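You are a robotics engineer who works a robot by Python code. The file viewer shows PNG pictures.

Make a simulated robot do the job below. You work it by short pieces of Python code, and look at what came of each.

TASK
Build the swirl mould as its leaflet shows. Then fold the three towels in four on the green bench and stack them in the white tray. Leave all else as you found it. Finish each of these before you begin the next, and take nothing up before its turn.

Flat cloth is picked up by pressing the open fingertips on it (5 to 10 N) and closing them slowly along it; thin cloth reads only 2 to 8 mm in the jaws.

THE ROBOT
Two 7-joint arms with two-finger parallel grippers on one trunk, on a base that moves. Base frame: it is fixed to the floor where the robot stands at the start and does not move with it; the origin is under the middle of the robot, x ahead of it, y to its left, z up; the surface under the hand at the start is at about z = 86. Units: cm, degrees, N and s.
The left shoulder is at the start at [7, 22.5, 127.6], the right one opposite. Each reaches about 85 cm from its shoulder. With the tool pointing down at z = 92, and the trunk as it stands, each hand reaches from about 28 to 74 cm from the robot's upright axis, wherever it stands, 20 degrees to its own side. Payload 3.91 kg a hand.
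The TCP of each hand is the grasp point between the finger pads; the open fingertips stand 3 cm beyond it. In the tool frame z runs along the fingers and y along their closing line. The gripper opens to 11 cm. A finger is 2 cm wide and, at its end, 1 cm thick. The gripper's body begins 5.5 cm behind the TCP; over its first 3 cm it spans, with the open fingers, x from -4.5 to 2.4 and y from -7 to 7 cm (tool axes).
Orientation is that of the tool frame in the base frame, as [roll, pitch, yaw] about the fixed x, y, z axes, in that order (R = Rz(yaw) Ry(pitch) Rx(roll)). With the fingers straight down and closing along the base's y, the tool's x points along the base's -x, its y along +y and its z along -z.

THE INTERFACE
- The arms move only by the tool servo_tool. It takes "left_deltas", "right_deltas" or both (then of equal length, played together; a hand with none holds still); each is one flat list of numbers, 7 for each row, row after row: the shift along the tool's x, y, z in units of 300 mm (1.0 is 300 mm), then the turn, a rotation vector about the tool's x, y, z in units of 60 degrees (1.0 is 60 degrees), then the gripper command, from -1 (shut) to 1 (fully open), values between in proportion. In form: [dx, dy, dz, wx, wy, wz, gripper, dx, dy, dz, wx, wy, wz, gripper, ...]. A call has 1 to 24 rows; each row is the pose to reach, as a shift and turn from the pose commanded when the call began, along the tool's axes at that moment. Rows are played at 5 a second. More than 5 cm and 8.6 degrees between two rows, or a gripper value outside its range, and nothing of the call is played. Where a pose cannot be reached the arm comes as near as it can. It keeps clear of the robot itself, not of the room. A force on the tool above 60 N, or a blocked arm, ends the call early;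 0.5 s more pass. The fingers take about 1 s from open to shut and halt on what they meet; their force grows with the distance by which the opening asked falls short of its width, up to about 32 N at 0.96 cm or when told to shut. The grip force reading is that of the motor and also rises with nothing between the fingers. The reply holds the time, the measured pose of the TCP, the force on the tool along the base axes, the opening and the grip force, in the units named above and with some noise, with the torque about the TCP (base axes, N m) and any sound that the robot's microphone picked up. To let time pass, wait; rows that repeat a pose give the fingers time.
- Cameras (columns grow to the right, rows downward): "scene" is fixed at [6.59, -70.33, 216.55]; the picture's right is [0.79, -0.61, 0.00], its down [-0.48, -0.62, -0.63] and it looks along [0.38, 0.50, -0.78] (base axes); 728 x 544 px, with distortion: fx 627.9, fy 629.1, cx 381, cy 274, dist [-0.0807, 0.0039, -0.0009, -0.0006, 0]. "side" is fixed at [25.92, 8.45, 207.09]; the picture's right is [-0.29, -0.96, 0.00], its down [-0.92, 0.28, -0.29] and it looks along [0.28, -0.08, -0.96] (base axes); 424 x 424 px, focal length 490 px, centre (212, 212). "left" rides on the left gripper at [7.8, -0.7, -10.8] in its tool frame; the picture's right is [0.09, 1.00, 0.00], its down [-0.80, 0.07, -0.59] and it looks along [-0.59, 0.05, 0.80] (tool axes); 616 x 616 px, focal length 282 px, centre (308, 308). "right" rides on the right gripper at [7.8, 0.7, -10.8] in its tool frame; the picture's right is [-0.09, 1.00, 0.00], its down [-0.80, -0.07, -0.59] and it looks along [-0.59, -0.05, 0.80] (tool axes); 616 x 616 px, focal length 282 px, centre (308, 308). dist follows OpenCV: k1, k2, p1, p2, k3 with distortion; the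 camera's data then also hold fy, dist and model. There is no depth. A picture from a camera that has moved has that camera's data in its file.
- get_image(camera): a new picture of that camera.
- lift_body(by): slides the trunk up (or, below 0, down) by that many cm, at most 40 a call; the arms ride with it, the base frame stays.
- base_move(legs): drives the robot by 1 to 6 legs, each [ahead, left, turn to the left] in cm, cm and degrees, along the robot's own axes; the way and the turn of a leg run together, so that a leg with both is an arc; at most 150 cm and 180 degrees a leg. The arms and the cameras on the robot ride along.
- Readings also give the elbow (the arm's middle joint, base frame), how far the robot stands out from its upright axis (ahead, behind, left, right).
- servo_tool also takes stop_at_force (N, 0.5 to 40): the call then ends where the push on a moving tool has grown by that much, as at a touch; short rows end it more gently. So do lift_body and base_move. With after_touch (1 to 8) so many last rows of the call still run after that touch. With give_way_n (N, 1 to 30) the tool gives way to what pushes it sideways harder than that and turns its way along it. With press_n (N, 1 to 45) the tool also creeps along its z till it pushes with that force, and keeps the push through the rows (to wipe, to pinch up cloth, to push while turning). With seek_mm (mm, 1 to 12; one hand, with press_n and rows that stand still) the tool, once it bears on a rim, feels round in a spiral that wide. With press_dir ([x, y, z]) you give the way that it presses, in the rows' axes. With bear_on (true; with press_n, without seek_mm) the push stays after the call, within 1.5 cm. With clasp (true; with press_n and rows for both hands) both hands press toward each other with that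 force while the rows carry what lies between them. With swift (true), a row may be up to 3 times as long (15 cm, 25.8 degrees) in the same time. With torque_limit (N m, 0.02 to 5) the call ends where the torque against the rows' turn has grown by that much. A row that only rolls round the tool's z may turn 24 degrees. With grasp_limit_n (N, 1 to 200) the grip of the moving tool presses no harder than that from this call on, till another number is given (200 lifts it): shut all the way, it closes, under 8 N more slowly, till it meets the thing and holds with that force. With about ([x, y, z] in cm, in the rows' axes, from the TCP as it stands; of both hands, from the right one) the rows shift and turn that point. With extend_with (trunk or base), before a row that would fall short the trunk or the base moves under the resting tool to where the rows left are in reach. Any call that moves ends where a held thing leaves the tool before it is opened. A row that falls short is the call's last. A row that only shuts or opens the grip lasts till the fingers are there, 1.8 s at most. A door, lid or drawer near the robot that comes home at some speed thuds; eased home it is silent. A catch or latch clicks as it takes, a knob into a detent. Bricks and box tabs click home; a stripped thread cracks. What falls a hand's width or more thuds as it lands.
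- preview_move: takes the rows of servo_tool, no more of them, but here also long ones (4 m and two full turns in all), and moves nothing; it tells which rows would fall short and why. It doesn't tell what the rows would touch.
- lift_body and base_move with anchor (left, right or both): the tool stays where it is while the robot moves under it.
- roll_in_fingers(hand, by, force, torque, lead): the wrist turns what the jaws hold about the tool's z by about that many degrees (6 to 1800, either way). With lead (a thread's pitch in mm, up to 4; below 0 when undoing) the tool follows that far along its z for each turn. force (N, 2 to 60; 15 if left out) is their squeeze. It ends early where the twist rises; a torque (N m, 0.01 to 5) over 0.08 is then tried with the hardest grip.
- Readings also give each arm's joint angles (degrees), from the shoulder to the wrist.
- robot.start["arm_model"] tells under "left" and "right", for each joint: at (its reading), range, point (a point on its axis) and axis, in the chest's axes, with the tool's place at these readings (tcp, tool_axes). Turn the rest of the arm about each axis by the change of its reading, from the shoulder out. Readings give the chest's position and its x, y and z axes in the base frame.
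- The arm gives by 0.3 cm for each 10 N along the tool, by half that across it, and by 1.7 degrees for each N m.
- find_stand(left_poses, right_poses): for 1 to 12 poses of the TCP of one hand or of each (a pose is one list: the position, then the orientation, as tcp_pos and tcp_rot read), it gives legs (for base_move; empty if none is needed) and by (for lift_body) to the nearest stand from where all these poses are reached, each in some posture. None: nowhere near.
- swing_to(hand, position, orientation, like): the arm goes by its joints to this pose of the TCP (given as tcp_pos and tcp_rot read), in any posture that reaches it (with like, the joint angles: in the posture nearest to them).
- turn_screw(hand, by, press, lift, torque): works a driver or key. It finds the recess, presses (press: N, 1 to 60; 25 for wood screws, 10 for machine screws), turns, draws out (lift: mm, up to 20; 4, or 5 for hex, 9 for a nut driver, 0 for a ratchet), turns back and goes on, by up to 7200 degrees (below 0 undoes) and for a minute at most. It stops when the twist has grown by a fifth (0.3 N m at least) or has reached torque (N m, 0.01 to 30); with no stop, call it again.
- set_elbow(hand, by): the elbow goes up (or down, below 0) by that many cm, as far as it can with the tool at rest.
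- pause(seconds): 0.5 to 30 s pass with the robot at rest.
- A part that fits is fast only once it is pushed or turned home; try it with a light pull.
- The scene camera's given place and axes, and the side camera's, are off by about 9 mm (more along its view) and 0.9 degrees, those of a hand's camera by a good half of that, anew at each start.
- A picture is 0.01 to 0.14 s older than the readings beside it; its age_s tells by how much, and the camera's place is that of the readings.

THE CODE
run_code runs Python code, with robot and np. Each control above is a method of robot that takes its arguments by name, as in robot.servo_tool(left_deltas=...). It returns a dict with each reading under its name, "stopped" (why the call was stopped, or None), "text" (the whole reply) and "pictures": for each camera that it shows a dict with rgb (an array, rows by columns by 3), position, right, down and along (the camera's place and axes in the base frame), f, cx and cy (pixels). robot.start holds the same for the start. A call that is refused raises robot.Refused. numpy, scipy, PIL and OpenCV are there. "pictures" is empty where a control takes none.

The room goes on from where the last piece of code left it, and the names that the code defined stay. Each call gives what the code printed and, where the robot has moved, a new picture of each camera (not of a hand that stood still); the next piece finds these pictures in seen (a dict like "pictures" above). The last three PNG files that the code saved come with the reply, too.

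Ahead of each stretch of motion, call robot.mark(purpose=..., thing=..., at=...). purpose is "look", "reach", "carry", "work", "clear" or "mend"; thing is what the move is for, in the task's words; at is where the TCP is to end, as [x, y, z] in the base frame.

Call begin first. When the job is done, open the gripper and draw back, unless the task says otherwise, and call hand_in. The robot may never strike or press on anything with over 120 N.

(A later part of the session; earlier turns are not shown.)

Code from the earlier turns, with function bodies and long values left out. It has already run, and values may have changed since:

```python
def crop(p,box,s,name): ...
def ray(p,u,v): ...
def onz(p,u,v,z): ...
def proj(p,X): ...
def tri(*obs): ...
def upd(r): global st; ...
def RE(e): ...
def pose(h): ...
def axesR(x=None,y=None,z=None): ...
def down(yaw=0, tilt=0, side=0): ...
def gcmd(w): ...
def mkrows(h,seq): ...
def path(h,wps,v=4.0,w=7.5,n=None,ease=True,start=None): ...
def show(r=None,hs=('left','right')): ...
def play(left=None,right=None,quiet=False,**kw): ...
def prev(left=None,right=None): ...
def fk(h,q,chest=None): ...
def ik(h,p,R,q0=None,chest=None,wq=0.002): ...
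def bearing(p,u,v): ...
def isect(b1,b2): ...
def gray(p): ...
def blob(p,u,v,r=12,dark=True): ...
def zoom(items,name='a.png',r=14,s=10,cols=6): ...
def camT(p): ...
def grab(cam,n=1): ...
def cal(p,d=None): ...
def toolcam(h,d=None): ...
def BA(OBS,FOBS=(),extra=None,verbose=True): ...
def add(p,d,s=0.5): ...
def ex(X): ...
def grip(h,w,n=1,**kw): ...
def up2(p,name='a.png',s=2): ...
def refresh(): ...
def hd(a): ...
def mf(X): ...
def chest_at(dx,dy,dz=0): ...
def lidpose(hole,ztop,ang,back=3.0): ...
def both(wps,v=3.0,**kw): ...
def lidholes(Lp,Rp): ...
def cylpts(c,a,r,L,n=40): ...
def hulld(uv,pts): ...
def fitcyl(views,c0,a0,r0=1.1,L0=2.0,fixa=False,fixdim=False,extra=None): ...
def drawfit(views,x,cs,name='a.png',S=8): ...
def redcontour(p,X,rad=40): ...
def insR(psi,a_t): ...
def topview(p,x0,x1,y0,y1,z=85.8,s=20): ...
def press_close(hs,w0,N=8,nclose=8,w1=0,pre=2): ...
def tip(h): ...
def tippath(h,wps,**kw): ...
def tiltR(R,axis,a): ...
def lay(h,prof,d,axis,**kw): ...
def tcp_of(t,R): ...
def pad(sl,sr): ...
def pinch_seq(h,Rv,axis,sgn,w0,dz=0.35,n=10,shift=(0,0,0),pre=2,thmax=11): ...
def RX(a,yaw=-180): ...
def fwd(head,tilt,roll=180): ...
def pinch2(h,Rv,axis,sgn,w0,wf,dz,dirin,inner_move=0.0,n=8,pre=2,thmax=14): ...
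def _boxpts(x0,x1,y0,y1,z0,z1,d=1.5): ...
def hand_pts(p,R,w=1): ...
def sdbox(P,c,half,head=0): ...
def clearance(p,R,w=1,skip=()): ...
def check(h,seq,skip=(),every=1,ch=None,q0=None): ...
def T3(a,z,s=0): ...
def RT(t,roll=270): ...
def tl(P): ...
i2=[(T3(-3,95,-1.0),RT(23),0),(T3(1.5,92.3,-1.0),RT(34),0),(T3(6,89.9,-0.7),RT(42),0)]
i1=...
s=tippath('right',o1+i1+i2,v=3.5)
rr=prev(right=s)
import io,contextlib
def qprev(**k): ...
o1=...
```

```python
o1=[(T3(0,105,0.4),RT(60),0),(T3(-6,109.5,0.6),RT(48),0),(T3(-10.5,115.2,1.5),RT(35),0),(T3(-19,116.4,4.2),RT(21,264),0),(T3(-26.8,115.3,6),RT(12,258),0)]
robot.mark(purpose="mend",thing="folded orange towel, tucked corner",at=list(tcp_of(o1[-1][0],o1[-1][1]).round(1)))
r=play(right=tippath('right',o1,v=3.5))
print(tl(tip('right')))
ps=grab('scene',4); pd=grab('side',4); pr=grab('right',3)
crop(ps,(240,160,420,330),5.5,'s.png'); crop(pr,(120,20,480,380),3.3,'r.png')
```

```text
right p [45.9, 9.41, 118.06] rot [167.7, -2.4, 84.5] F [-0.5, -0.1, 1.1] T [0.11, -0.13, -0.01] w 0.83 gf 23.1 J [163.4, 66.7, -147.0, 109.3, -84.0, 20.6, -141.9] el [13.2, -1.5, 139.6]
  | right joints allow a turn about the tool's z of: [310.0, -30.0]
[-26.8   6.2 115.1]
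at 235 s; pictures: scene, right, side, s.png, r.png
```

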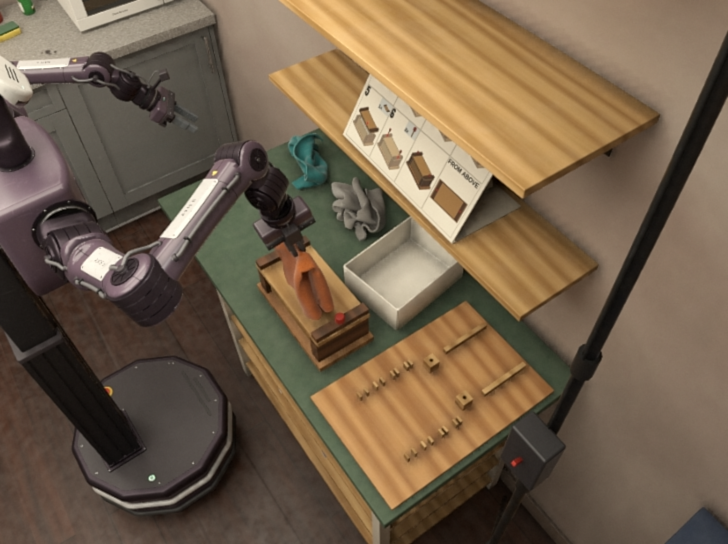

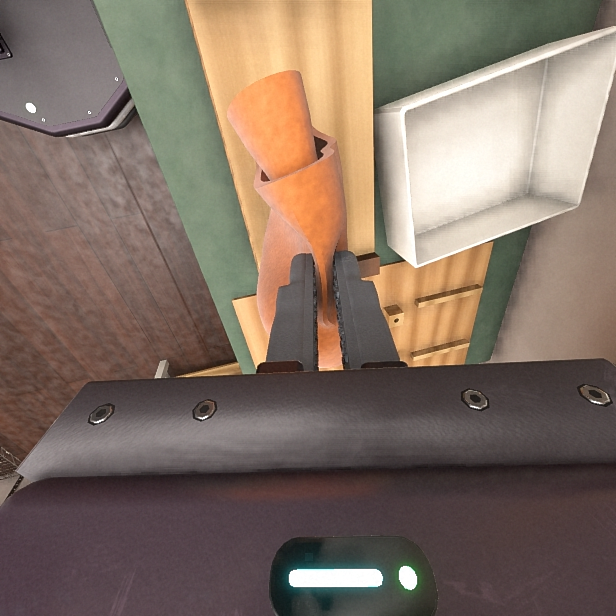

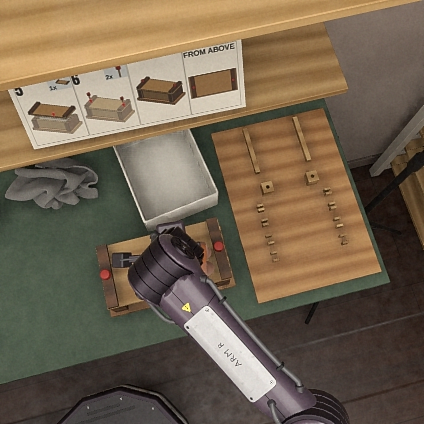

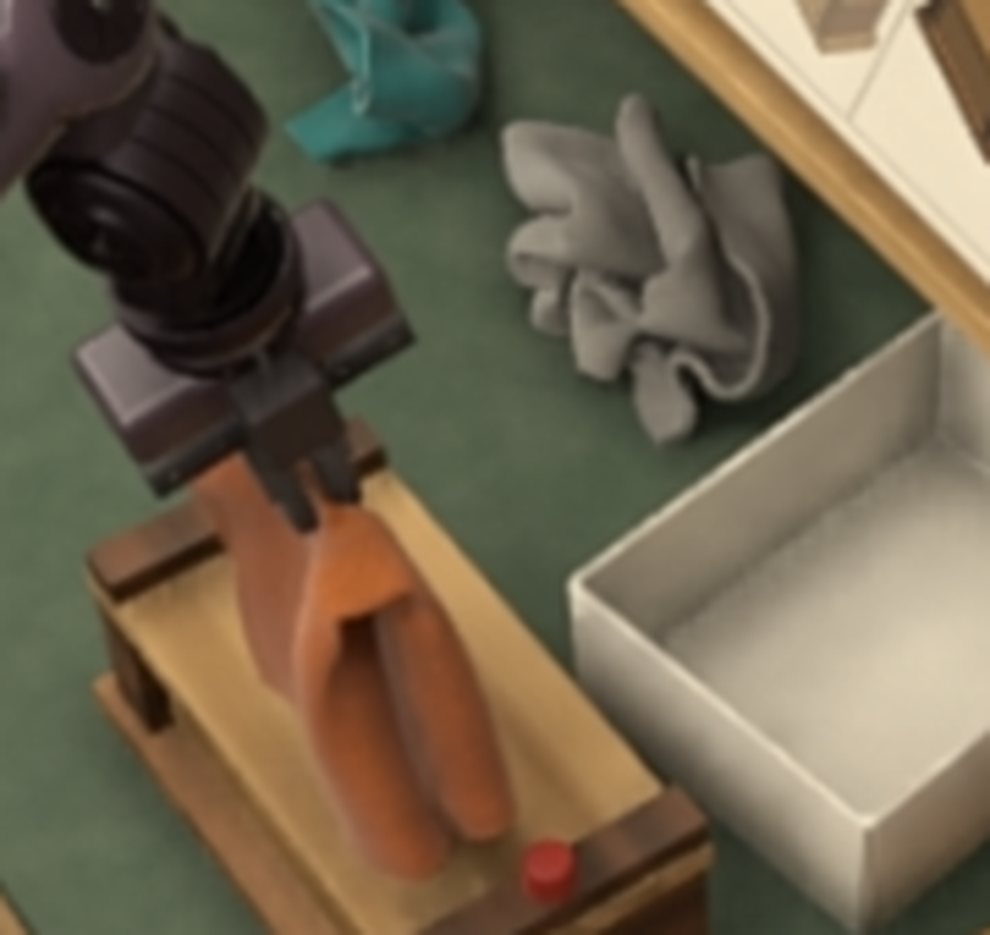

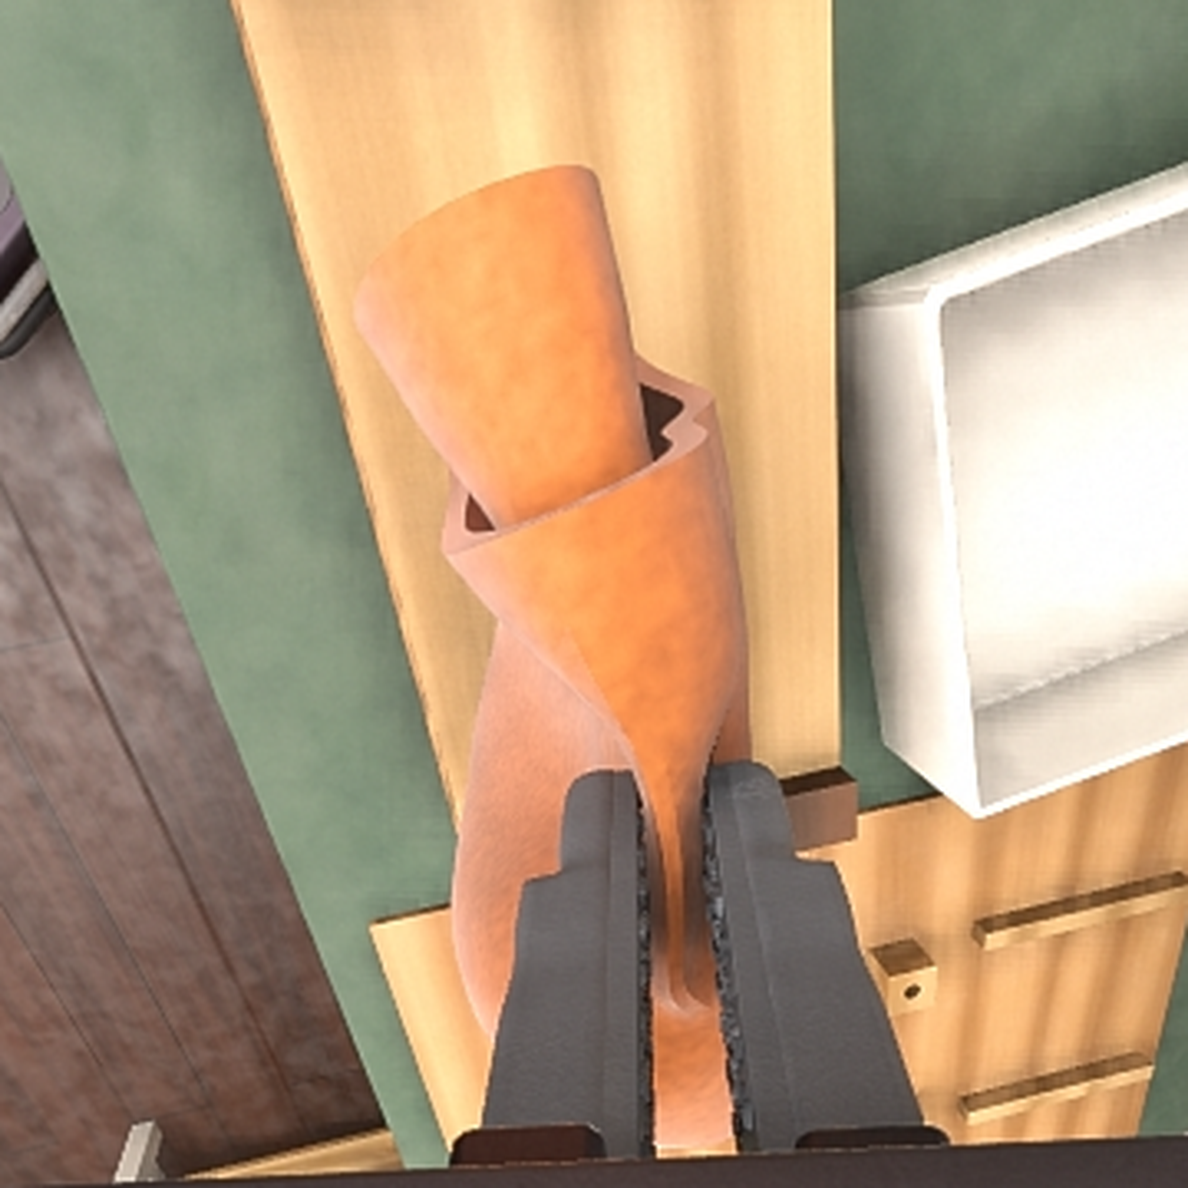

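```python
i1=[(T3(-24,112.5,5.6),RT(11,258),0),(T3(-20,109.3,4.4),RT(11,257),0),(T3(-14,104.7,1.9),RT(13,259),0),(T3(-8,99.7,-0.5),RT(17,265),0),(T3(-5,96.8,-1.0),RT(20,269),0)]
robot.mark(purpose="carry",thing="folded orange towel",at=list(tcp_of(i2[-1][0],i2[-1][1]).round(1)))
r=play(right=tippath('right',i1,v=2.4))
print(tl(tip('right')))
ps=grab('scene',4); pd=grab('side',4); pr=grab('right',3)
crop(ps,(280,180,460,350),5.5,'s.png'); up2(pr,'r.png'); crop(pd,(70,110,260,300),5,'d.png')
```

```text
right p [67.99, 4.54, 99.56] rot [160.5, -0.5, 95.4] F [-2.0, -1.7, 1.1] T [0.06, -0.09, 0.01] w 0.83 gf 23.3 J [104.4, 43.2, -130.9, 55.7, -48.2, 22.0, -163.5] el [30.5, 6.0, 132.1]
  | right joints allow a turn about the tool's z of: [360.0, -20.0]
[-5.1 -1.1 96.7]
at 239 s; pictures: scene, right, side, s.png, r.png, d.png
```

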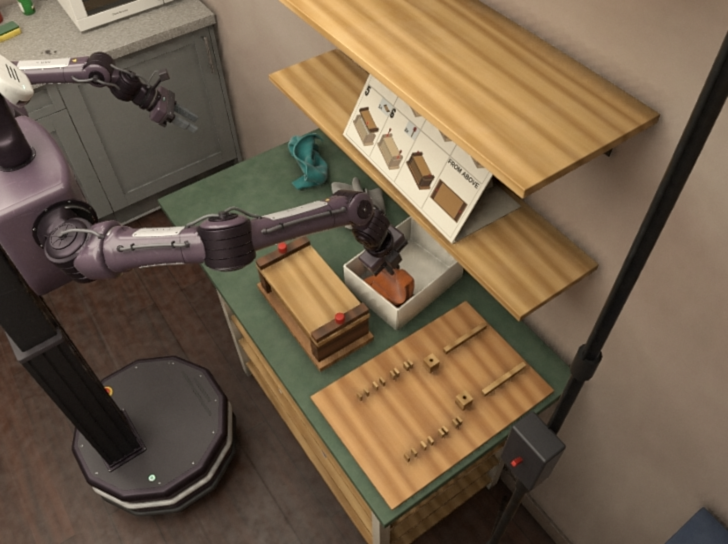

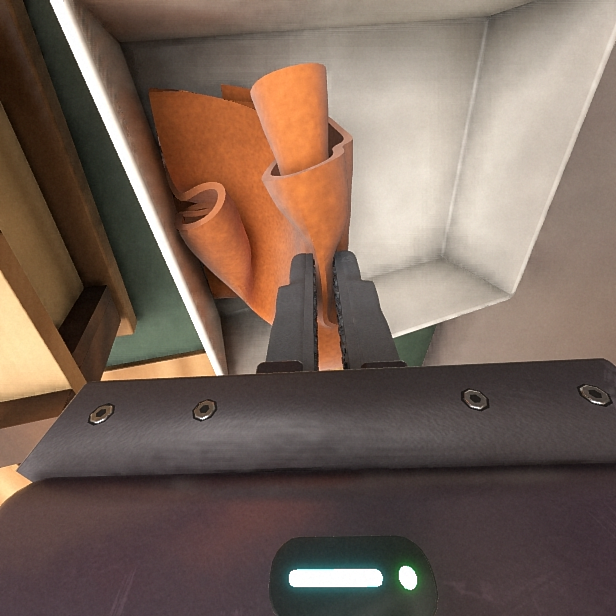

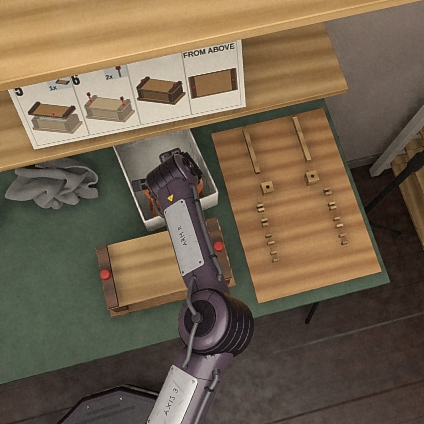

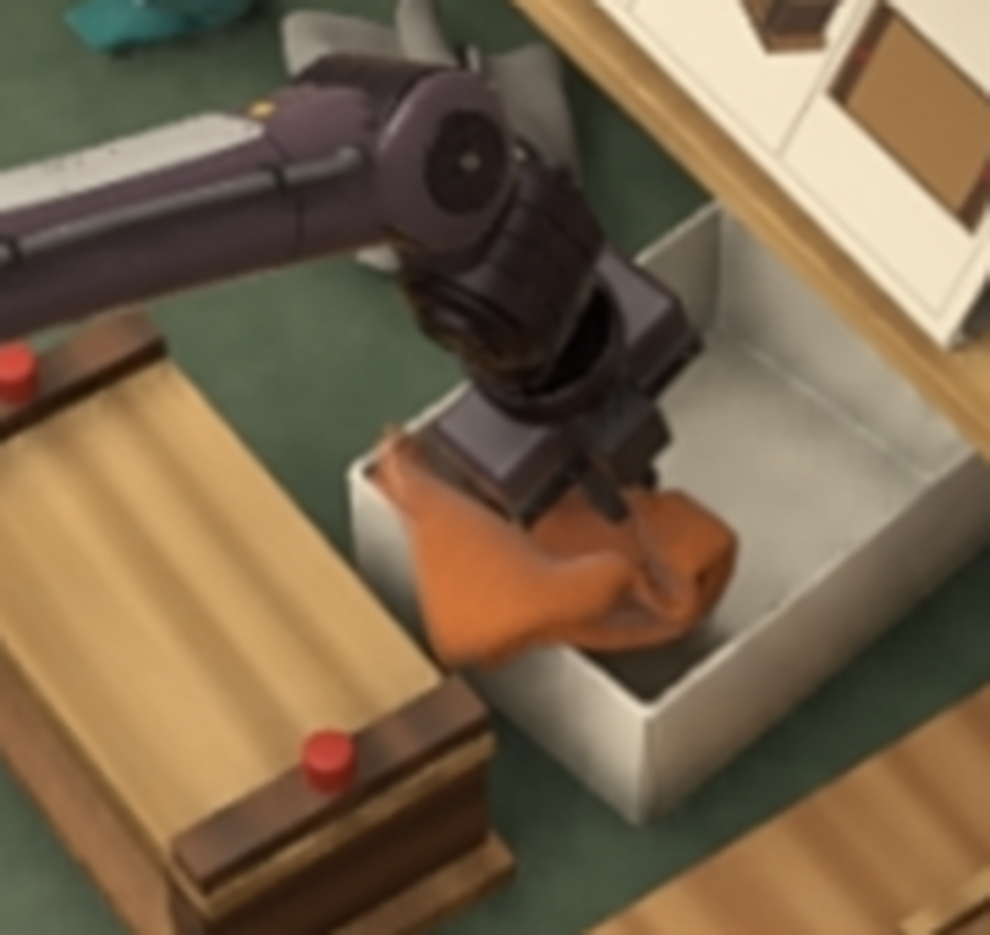

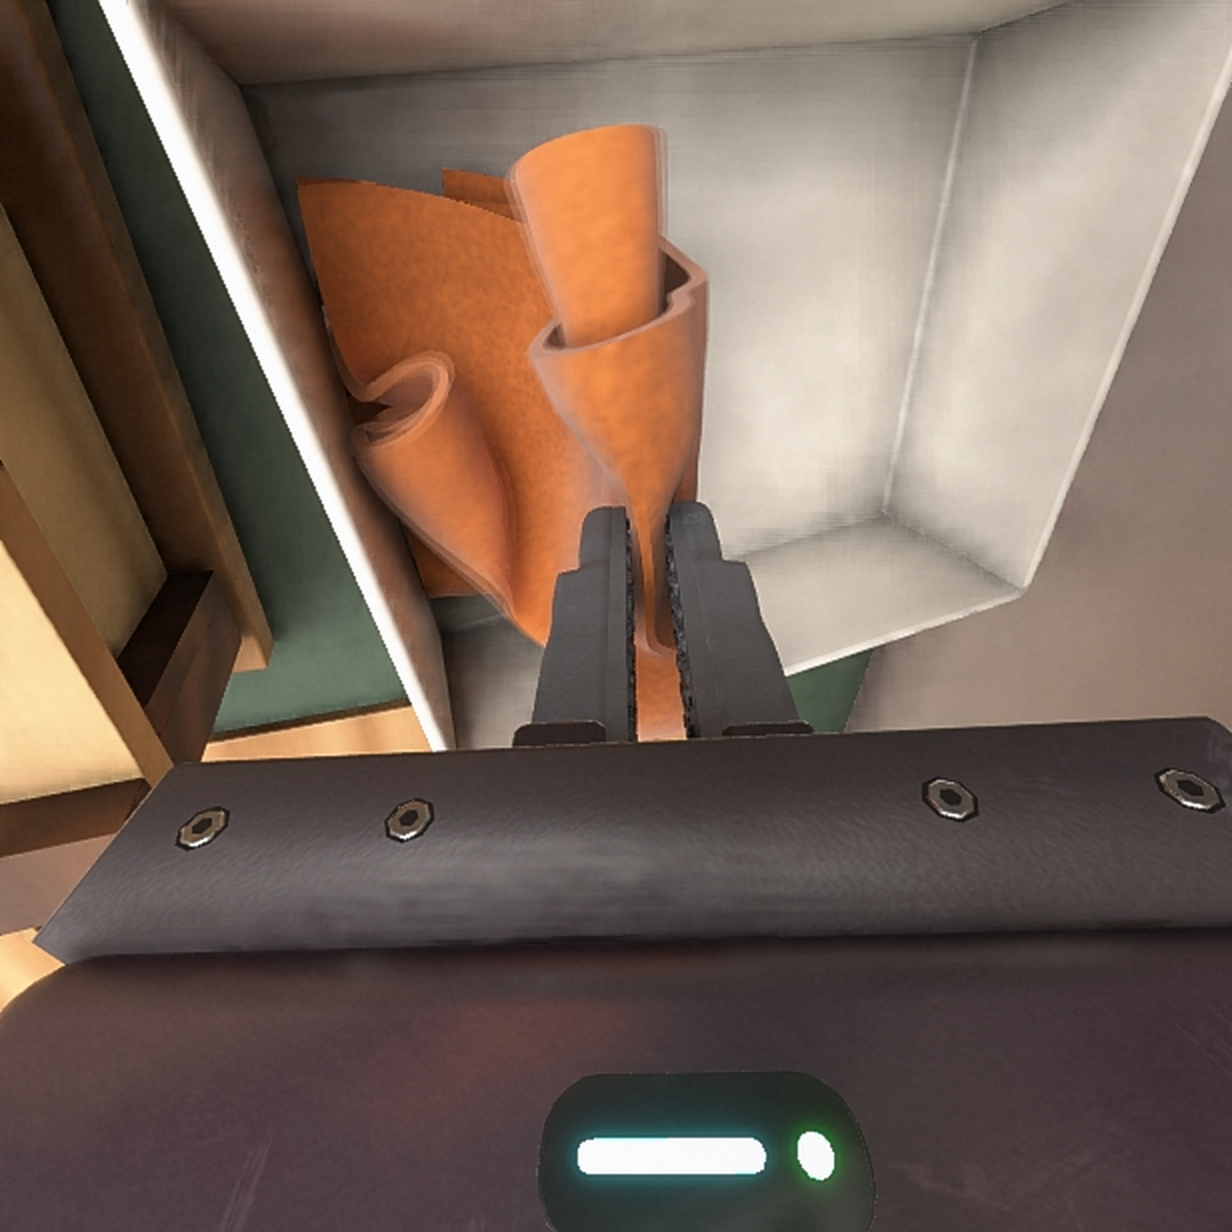

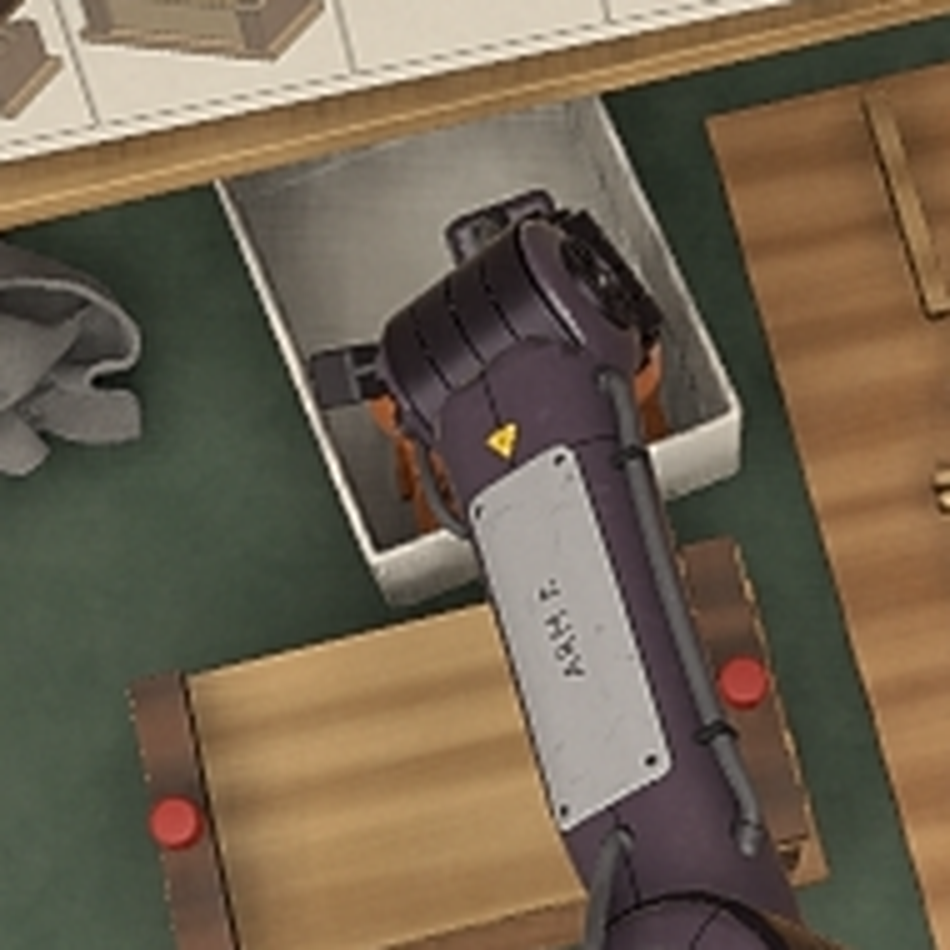

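```python
i2=[(T3(-1.5,95,-1.0),RT(26),0),(T3(2.5,92.7,-0.9),RT(35),0),(T3(6,90.0,-0.7),RT(42),0)]
s=tippath('right',i2,v=2.0,w=4.5)
print(qprev(right=s))
r=play(right=s)
print(tl(tip('right')))
ps=grab('scene',4); pd=grab('side',4); pr=grab('right',3)
crop(ps,(280,180,460,350),5.5,'s.png'); up2(pr,'r.png'); crop(pd,(70,110,260,300),5,'d.png')
```

```text
every row is in reach
right p [77.98, 6.15, 92.18] rot [137.8, 0.2, 96.7] F [-2.4, -1.4, 0.3] T [0.23, -0.18, 0.16] w 0.82 gf 21.9 J [81.5, 33.7, -122.4, 33.6, -16.3, 17.4, -161.2] el [33.4, 10.2, 122.8]
  | right joints allow a turn about the tool's z of: [360.0, -30.0]
[ 6.1 -0.6 90. ]
at 241 s; pictures: scene, right, side, s.png, r.png, d.png
```

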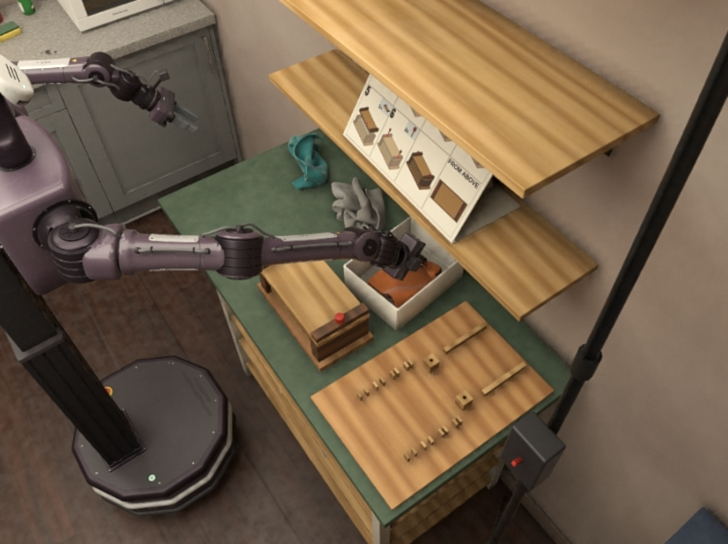

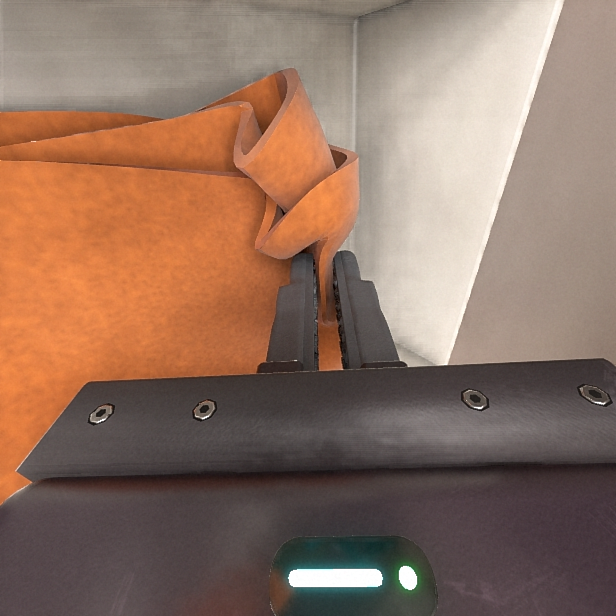

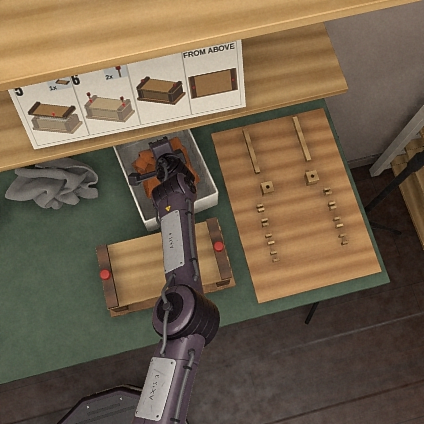

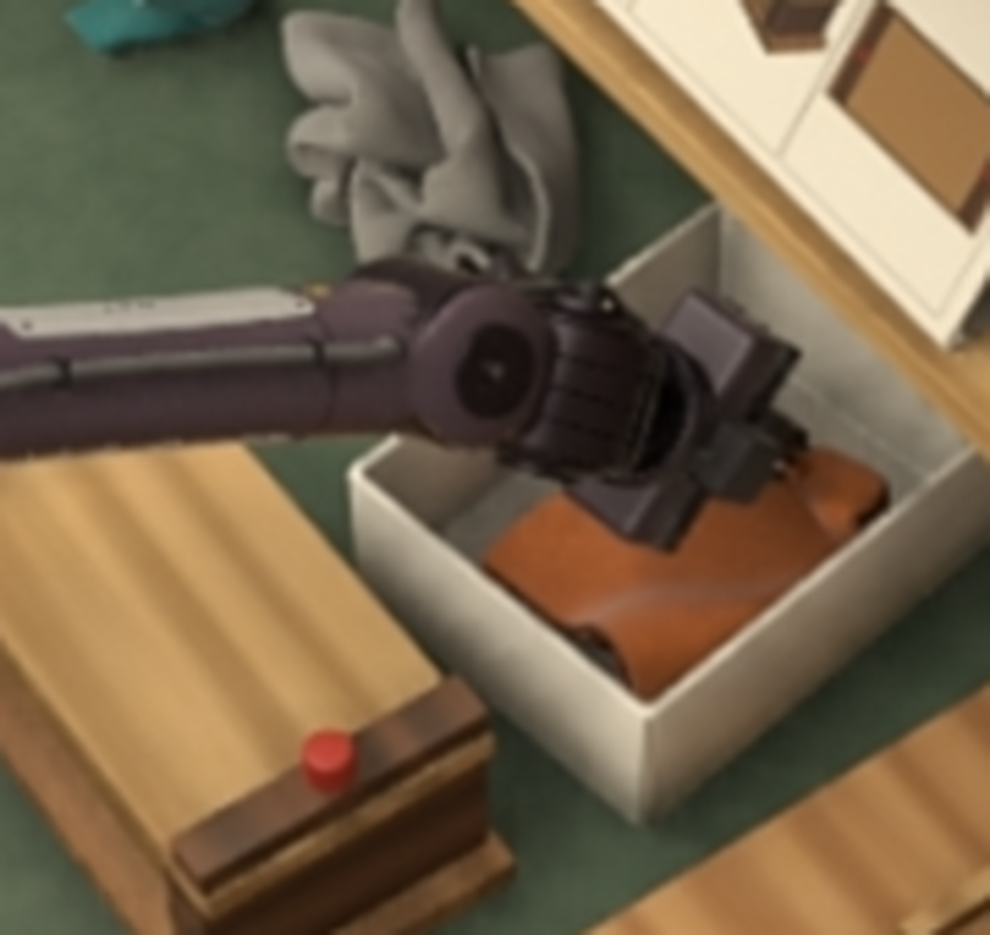

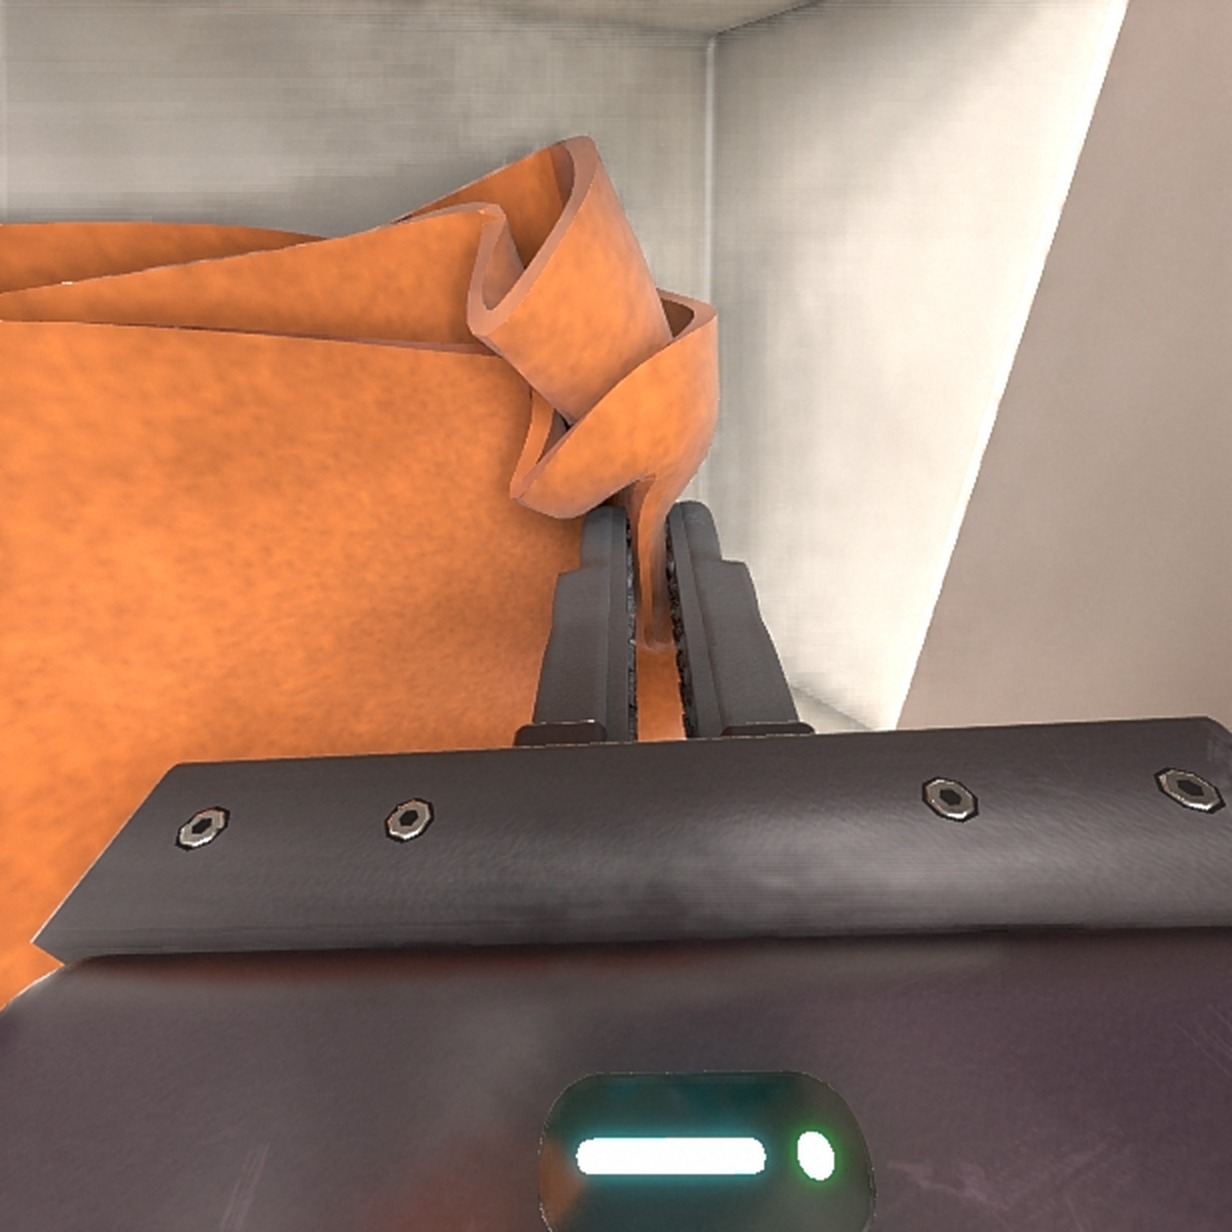

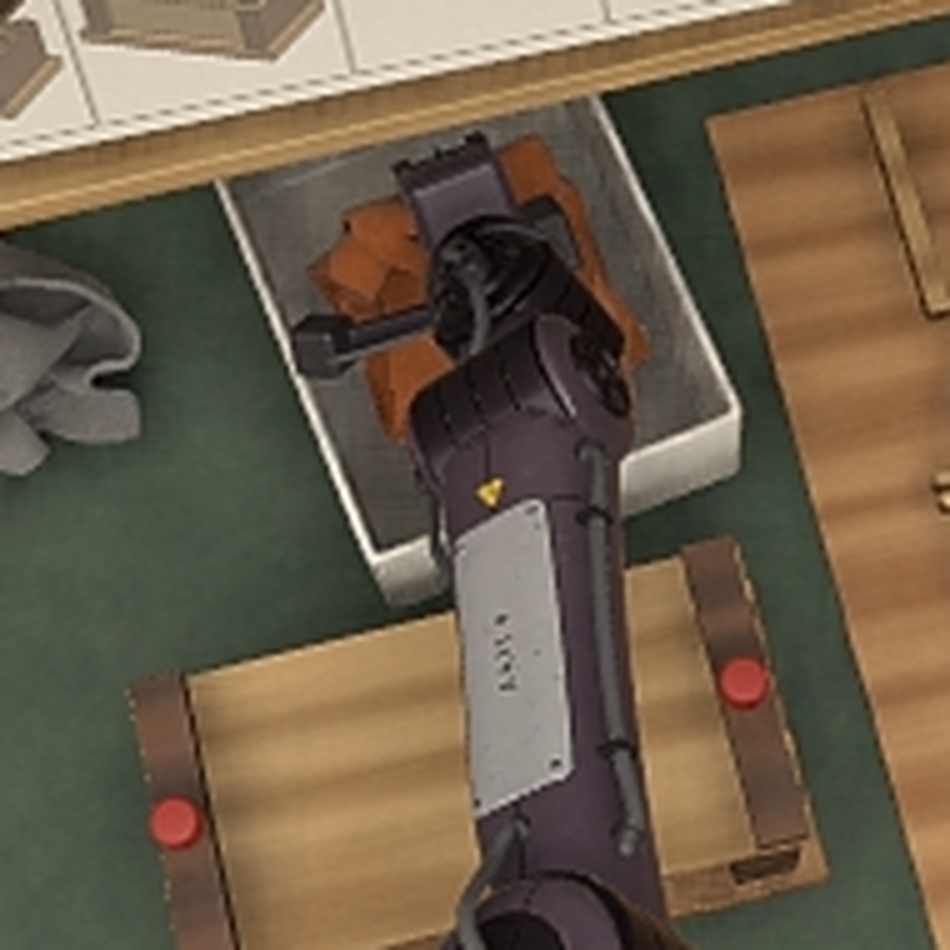

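```python
s=tippath('right',[(T3(6.5,90.4,-0.7),RT(42),2.2),(T3(7.8,91.6,-0.7),RT(44),3.2),(T3(7.8,94.2,-0.7),RT(47),3.2)],n=7,ease=False)
t=qprev(right=s); print(t, clearance(*s[-1]))
if 'every' in t:
    robot.mark(purpose="clear",thing="folded orange towel",at=list(s[-1][0].round(1)))
    r=play(right=s)
    print(tl(tip('right')))
    ps=grab('scene',4); pd=grab('side',4); pr=grab('right',3)
    crop(ps,(280,180,460,350),5.5,'s.png'); up2(pr,'r.png'); crop(pd,(70,110,260,300),5,'d.png')
```

```text
every row is in reach {'shelf': np.float64(3.2681032881843266), 'leaflet': np.float64(5.416907853637146), 'upshelf': np.float64(34.34437806395651), 'mould': np.float64(7.390573481594061), 'trayN': np.float64(5.584505837444005), 'trayF': np.float64(2.3508427069485003), 'trayL': np.float64(5.751193956824368), 'trayR': np.float64(3.7999999999999976), 'wall': np.float64(5.364041844452851), 'bench': np.float64(6.298480375790149), 'peg1': np.float64(17.632735505508517), 'peg2': np.float64(11.439072523391637)}
right p [79.53, 6.14, 96.33] rot [132.8, -0.1, 96.4] F [-2.1, -0.7, 0.3] T [0.18, -0.13, -0.13] w 3.31 gf 0.1 J [85.1, 36.4, -121.2, 37.8, -14.6, 14.9, -161.3] el [32.9, 9.0, 124.5]
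  | right joints allow a turn about the tool's z of: [360.0, -30.0]
[ 7.8 -0.8 94.3]
at 243 s; pictures: scene, right, side, s.png, r.png, d.png
```

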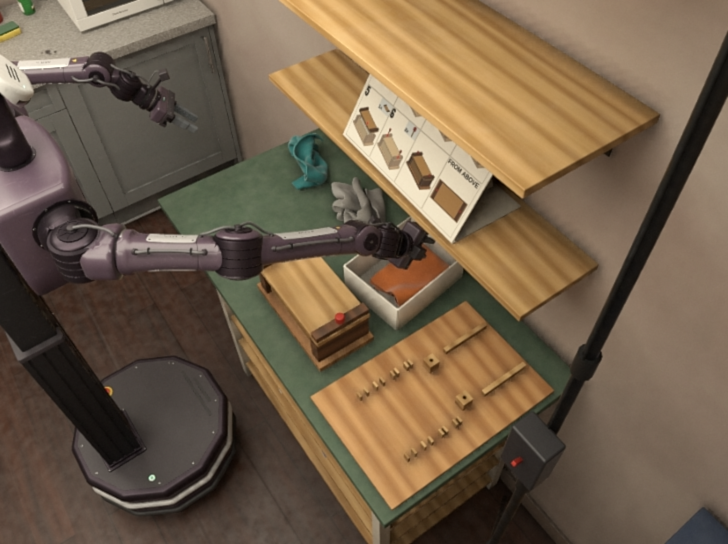

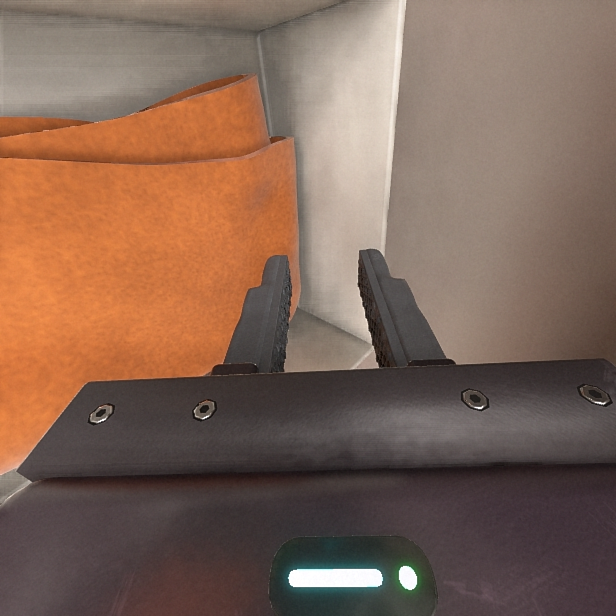

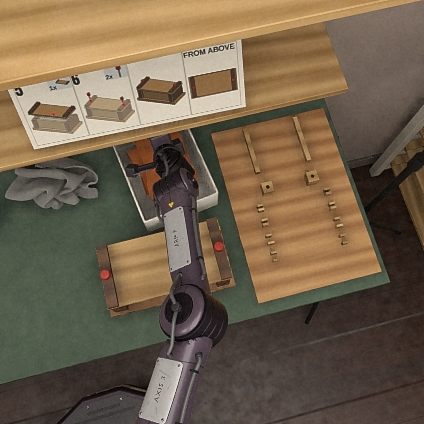

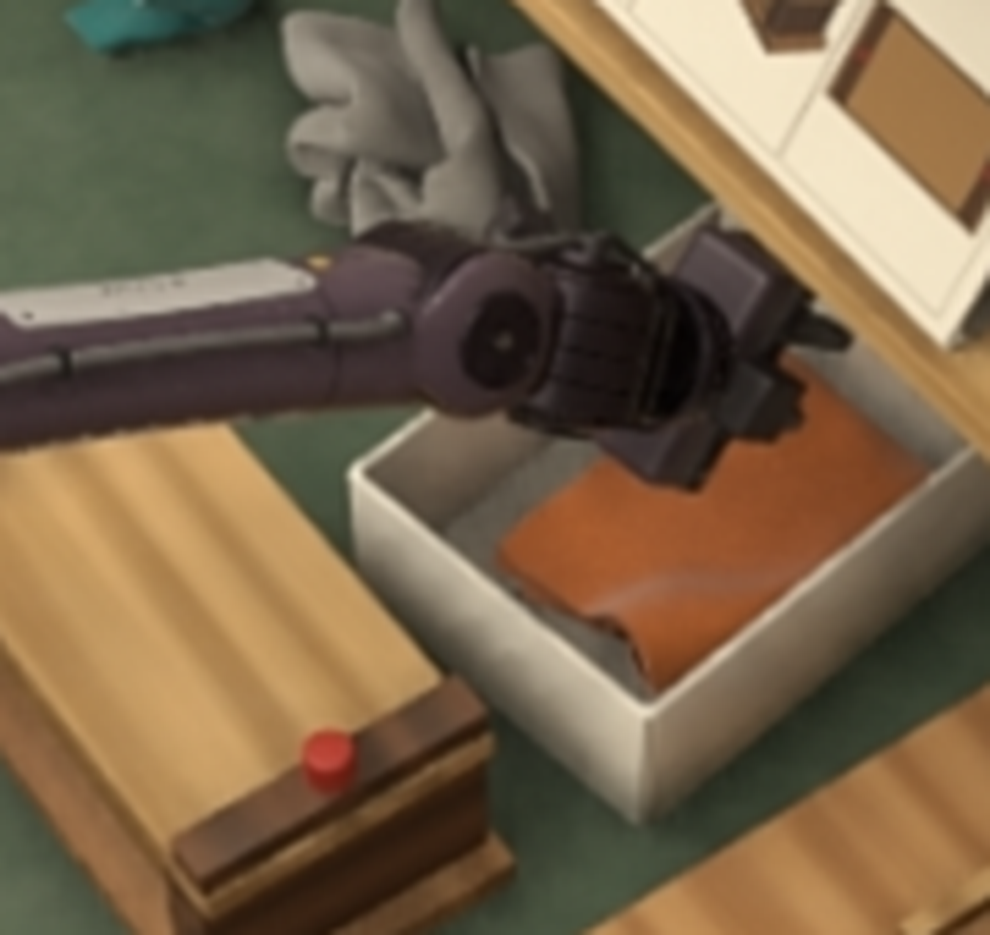

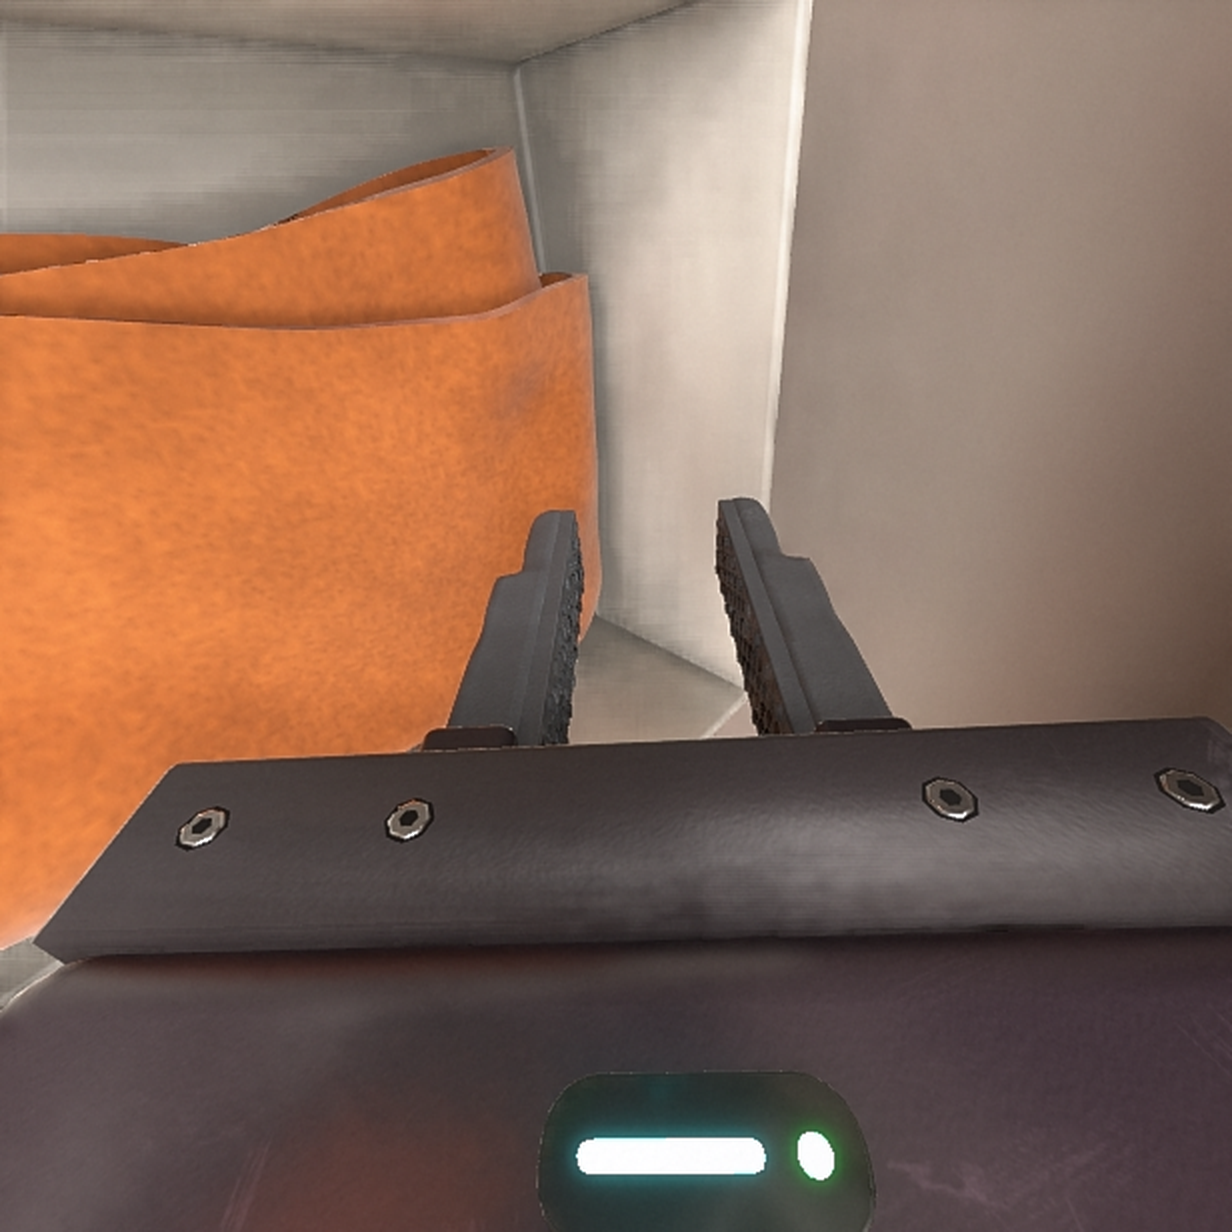

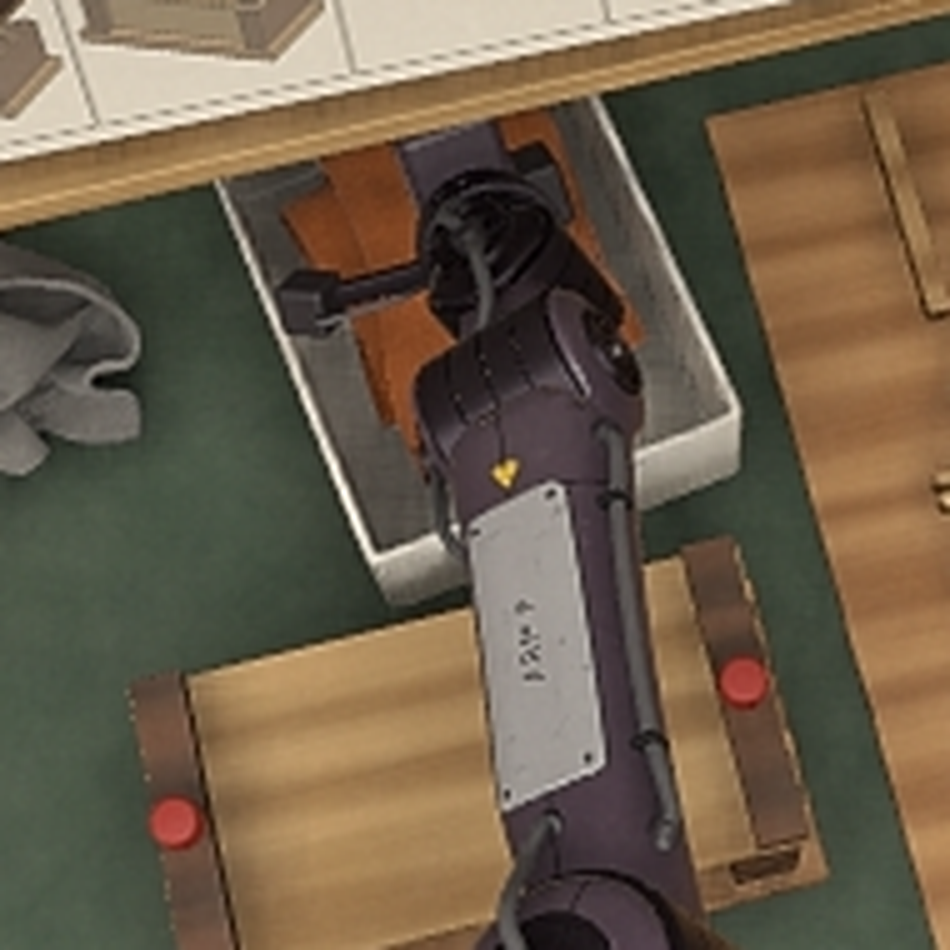

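```python
s=tippath('right',[(T3(1,98.5,0.5),RT(43),3.2),(T3(-6.5,103,3.5),RT(28,262),3.2)],v=3.5)
print(qprev(right=s), [ {k:round(v,1) for k,v in clearance(*x).items() if v<3} for x in s])
robot.mark(purpose="clear",thing="folded orange towel",at=list(s[-1][0].round(1)))
r=play(right=s)
ps=grab('scene',4); pd=grab('side',4); pr=grab('right',3)
up2(pr,'r.png'); topview(pr,60,90,-6,20,z=87.3,s=36).save('a.png')
```

```text
every row is in reach [{}, {}, {}, {'shelf': np.float64(2.3)}, {'shelf': np.float64(1.9)}, {'shelf': np.float64(2.2)}, {'shelf': np.float64(2.4)}]
right p [65.67, 9.04, 105.7] rot [152.4, -3.5, 89.6] F [-1.3, -1.2, -0.6] T [0.25, -0.21, 0.02] w 3.31 gf 0.0 J [112.5, 55.8, -122.1, 78.9, -52.2, 6.4, -153.0] el [25.2, 1.7, 133.7]
  | right joints allow a turn about the tool's z of: [340.0, -30.0]
at 246 s; pictures: scene, right, side, r.png, a.png
```

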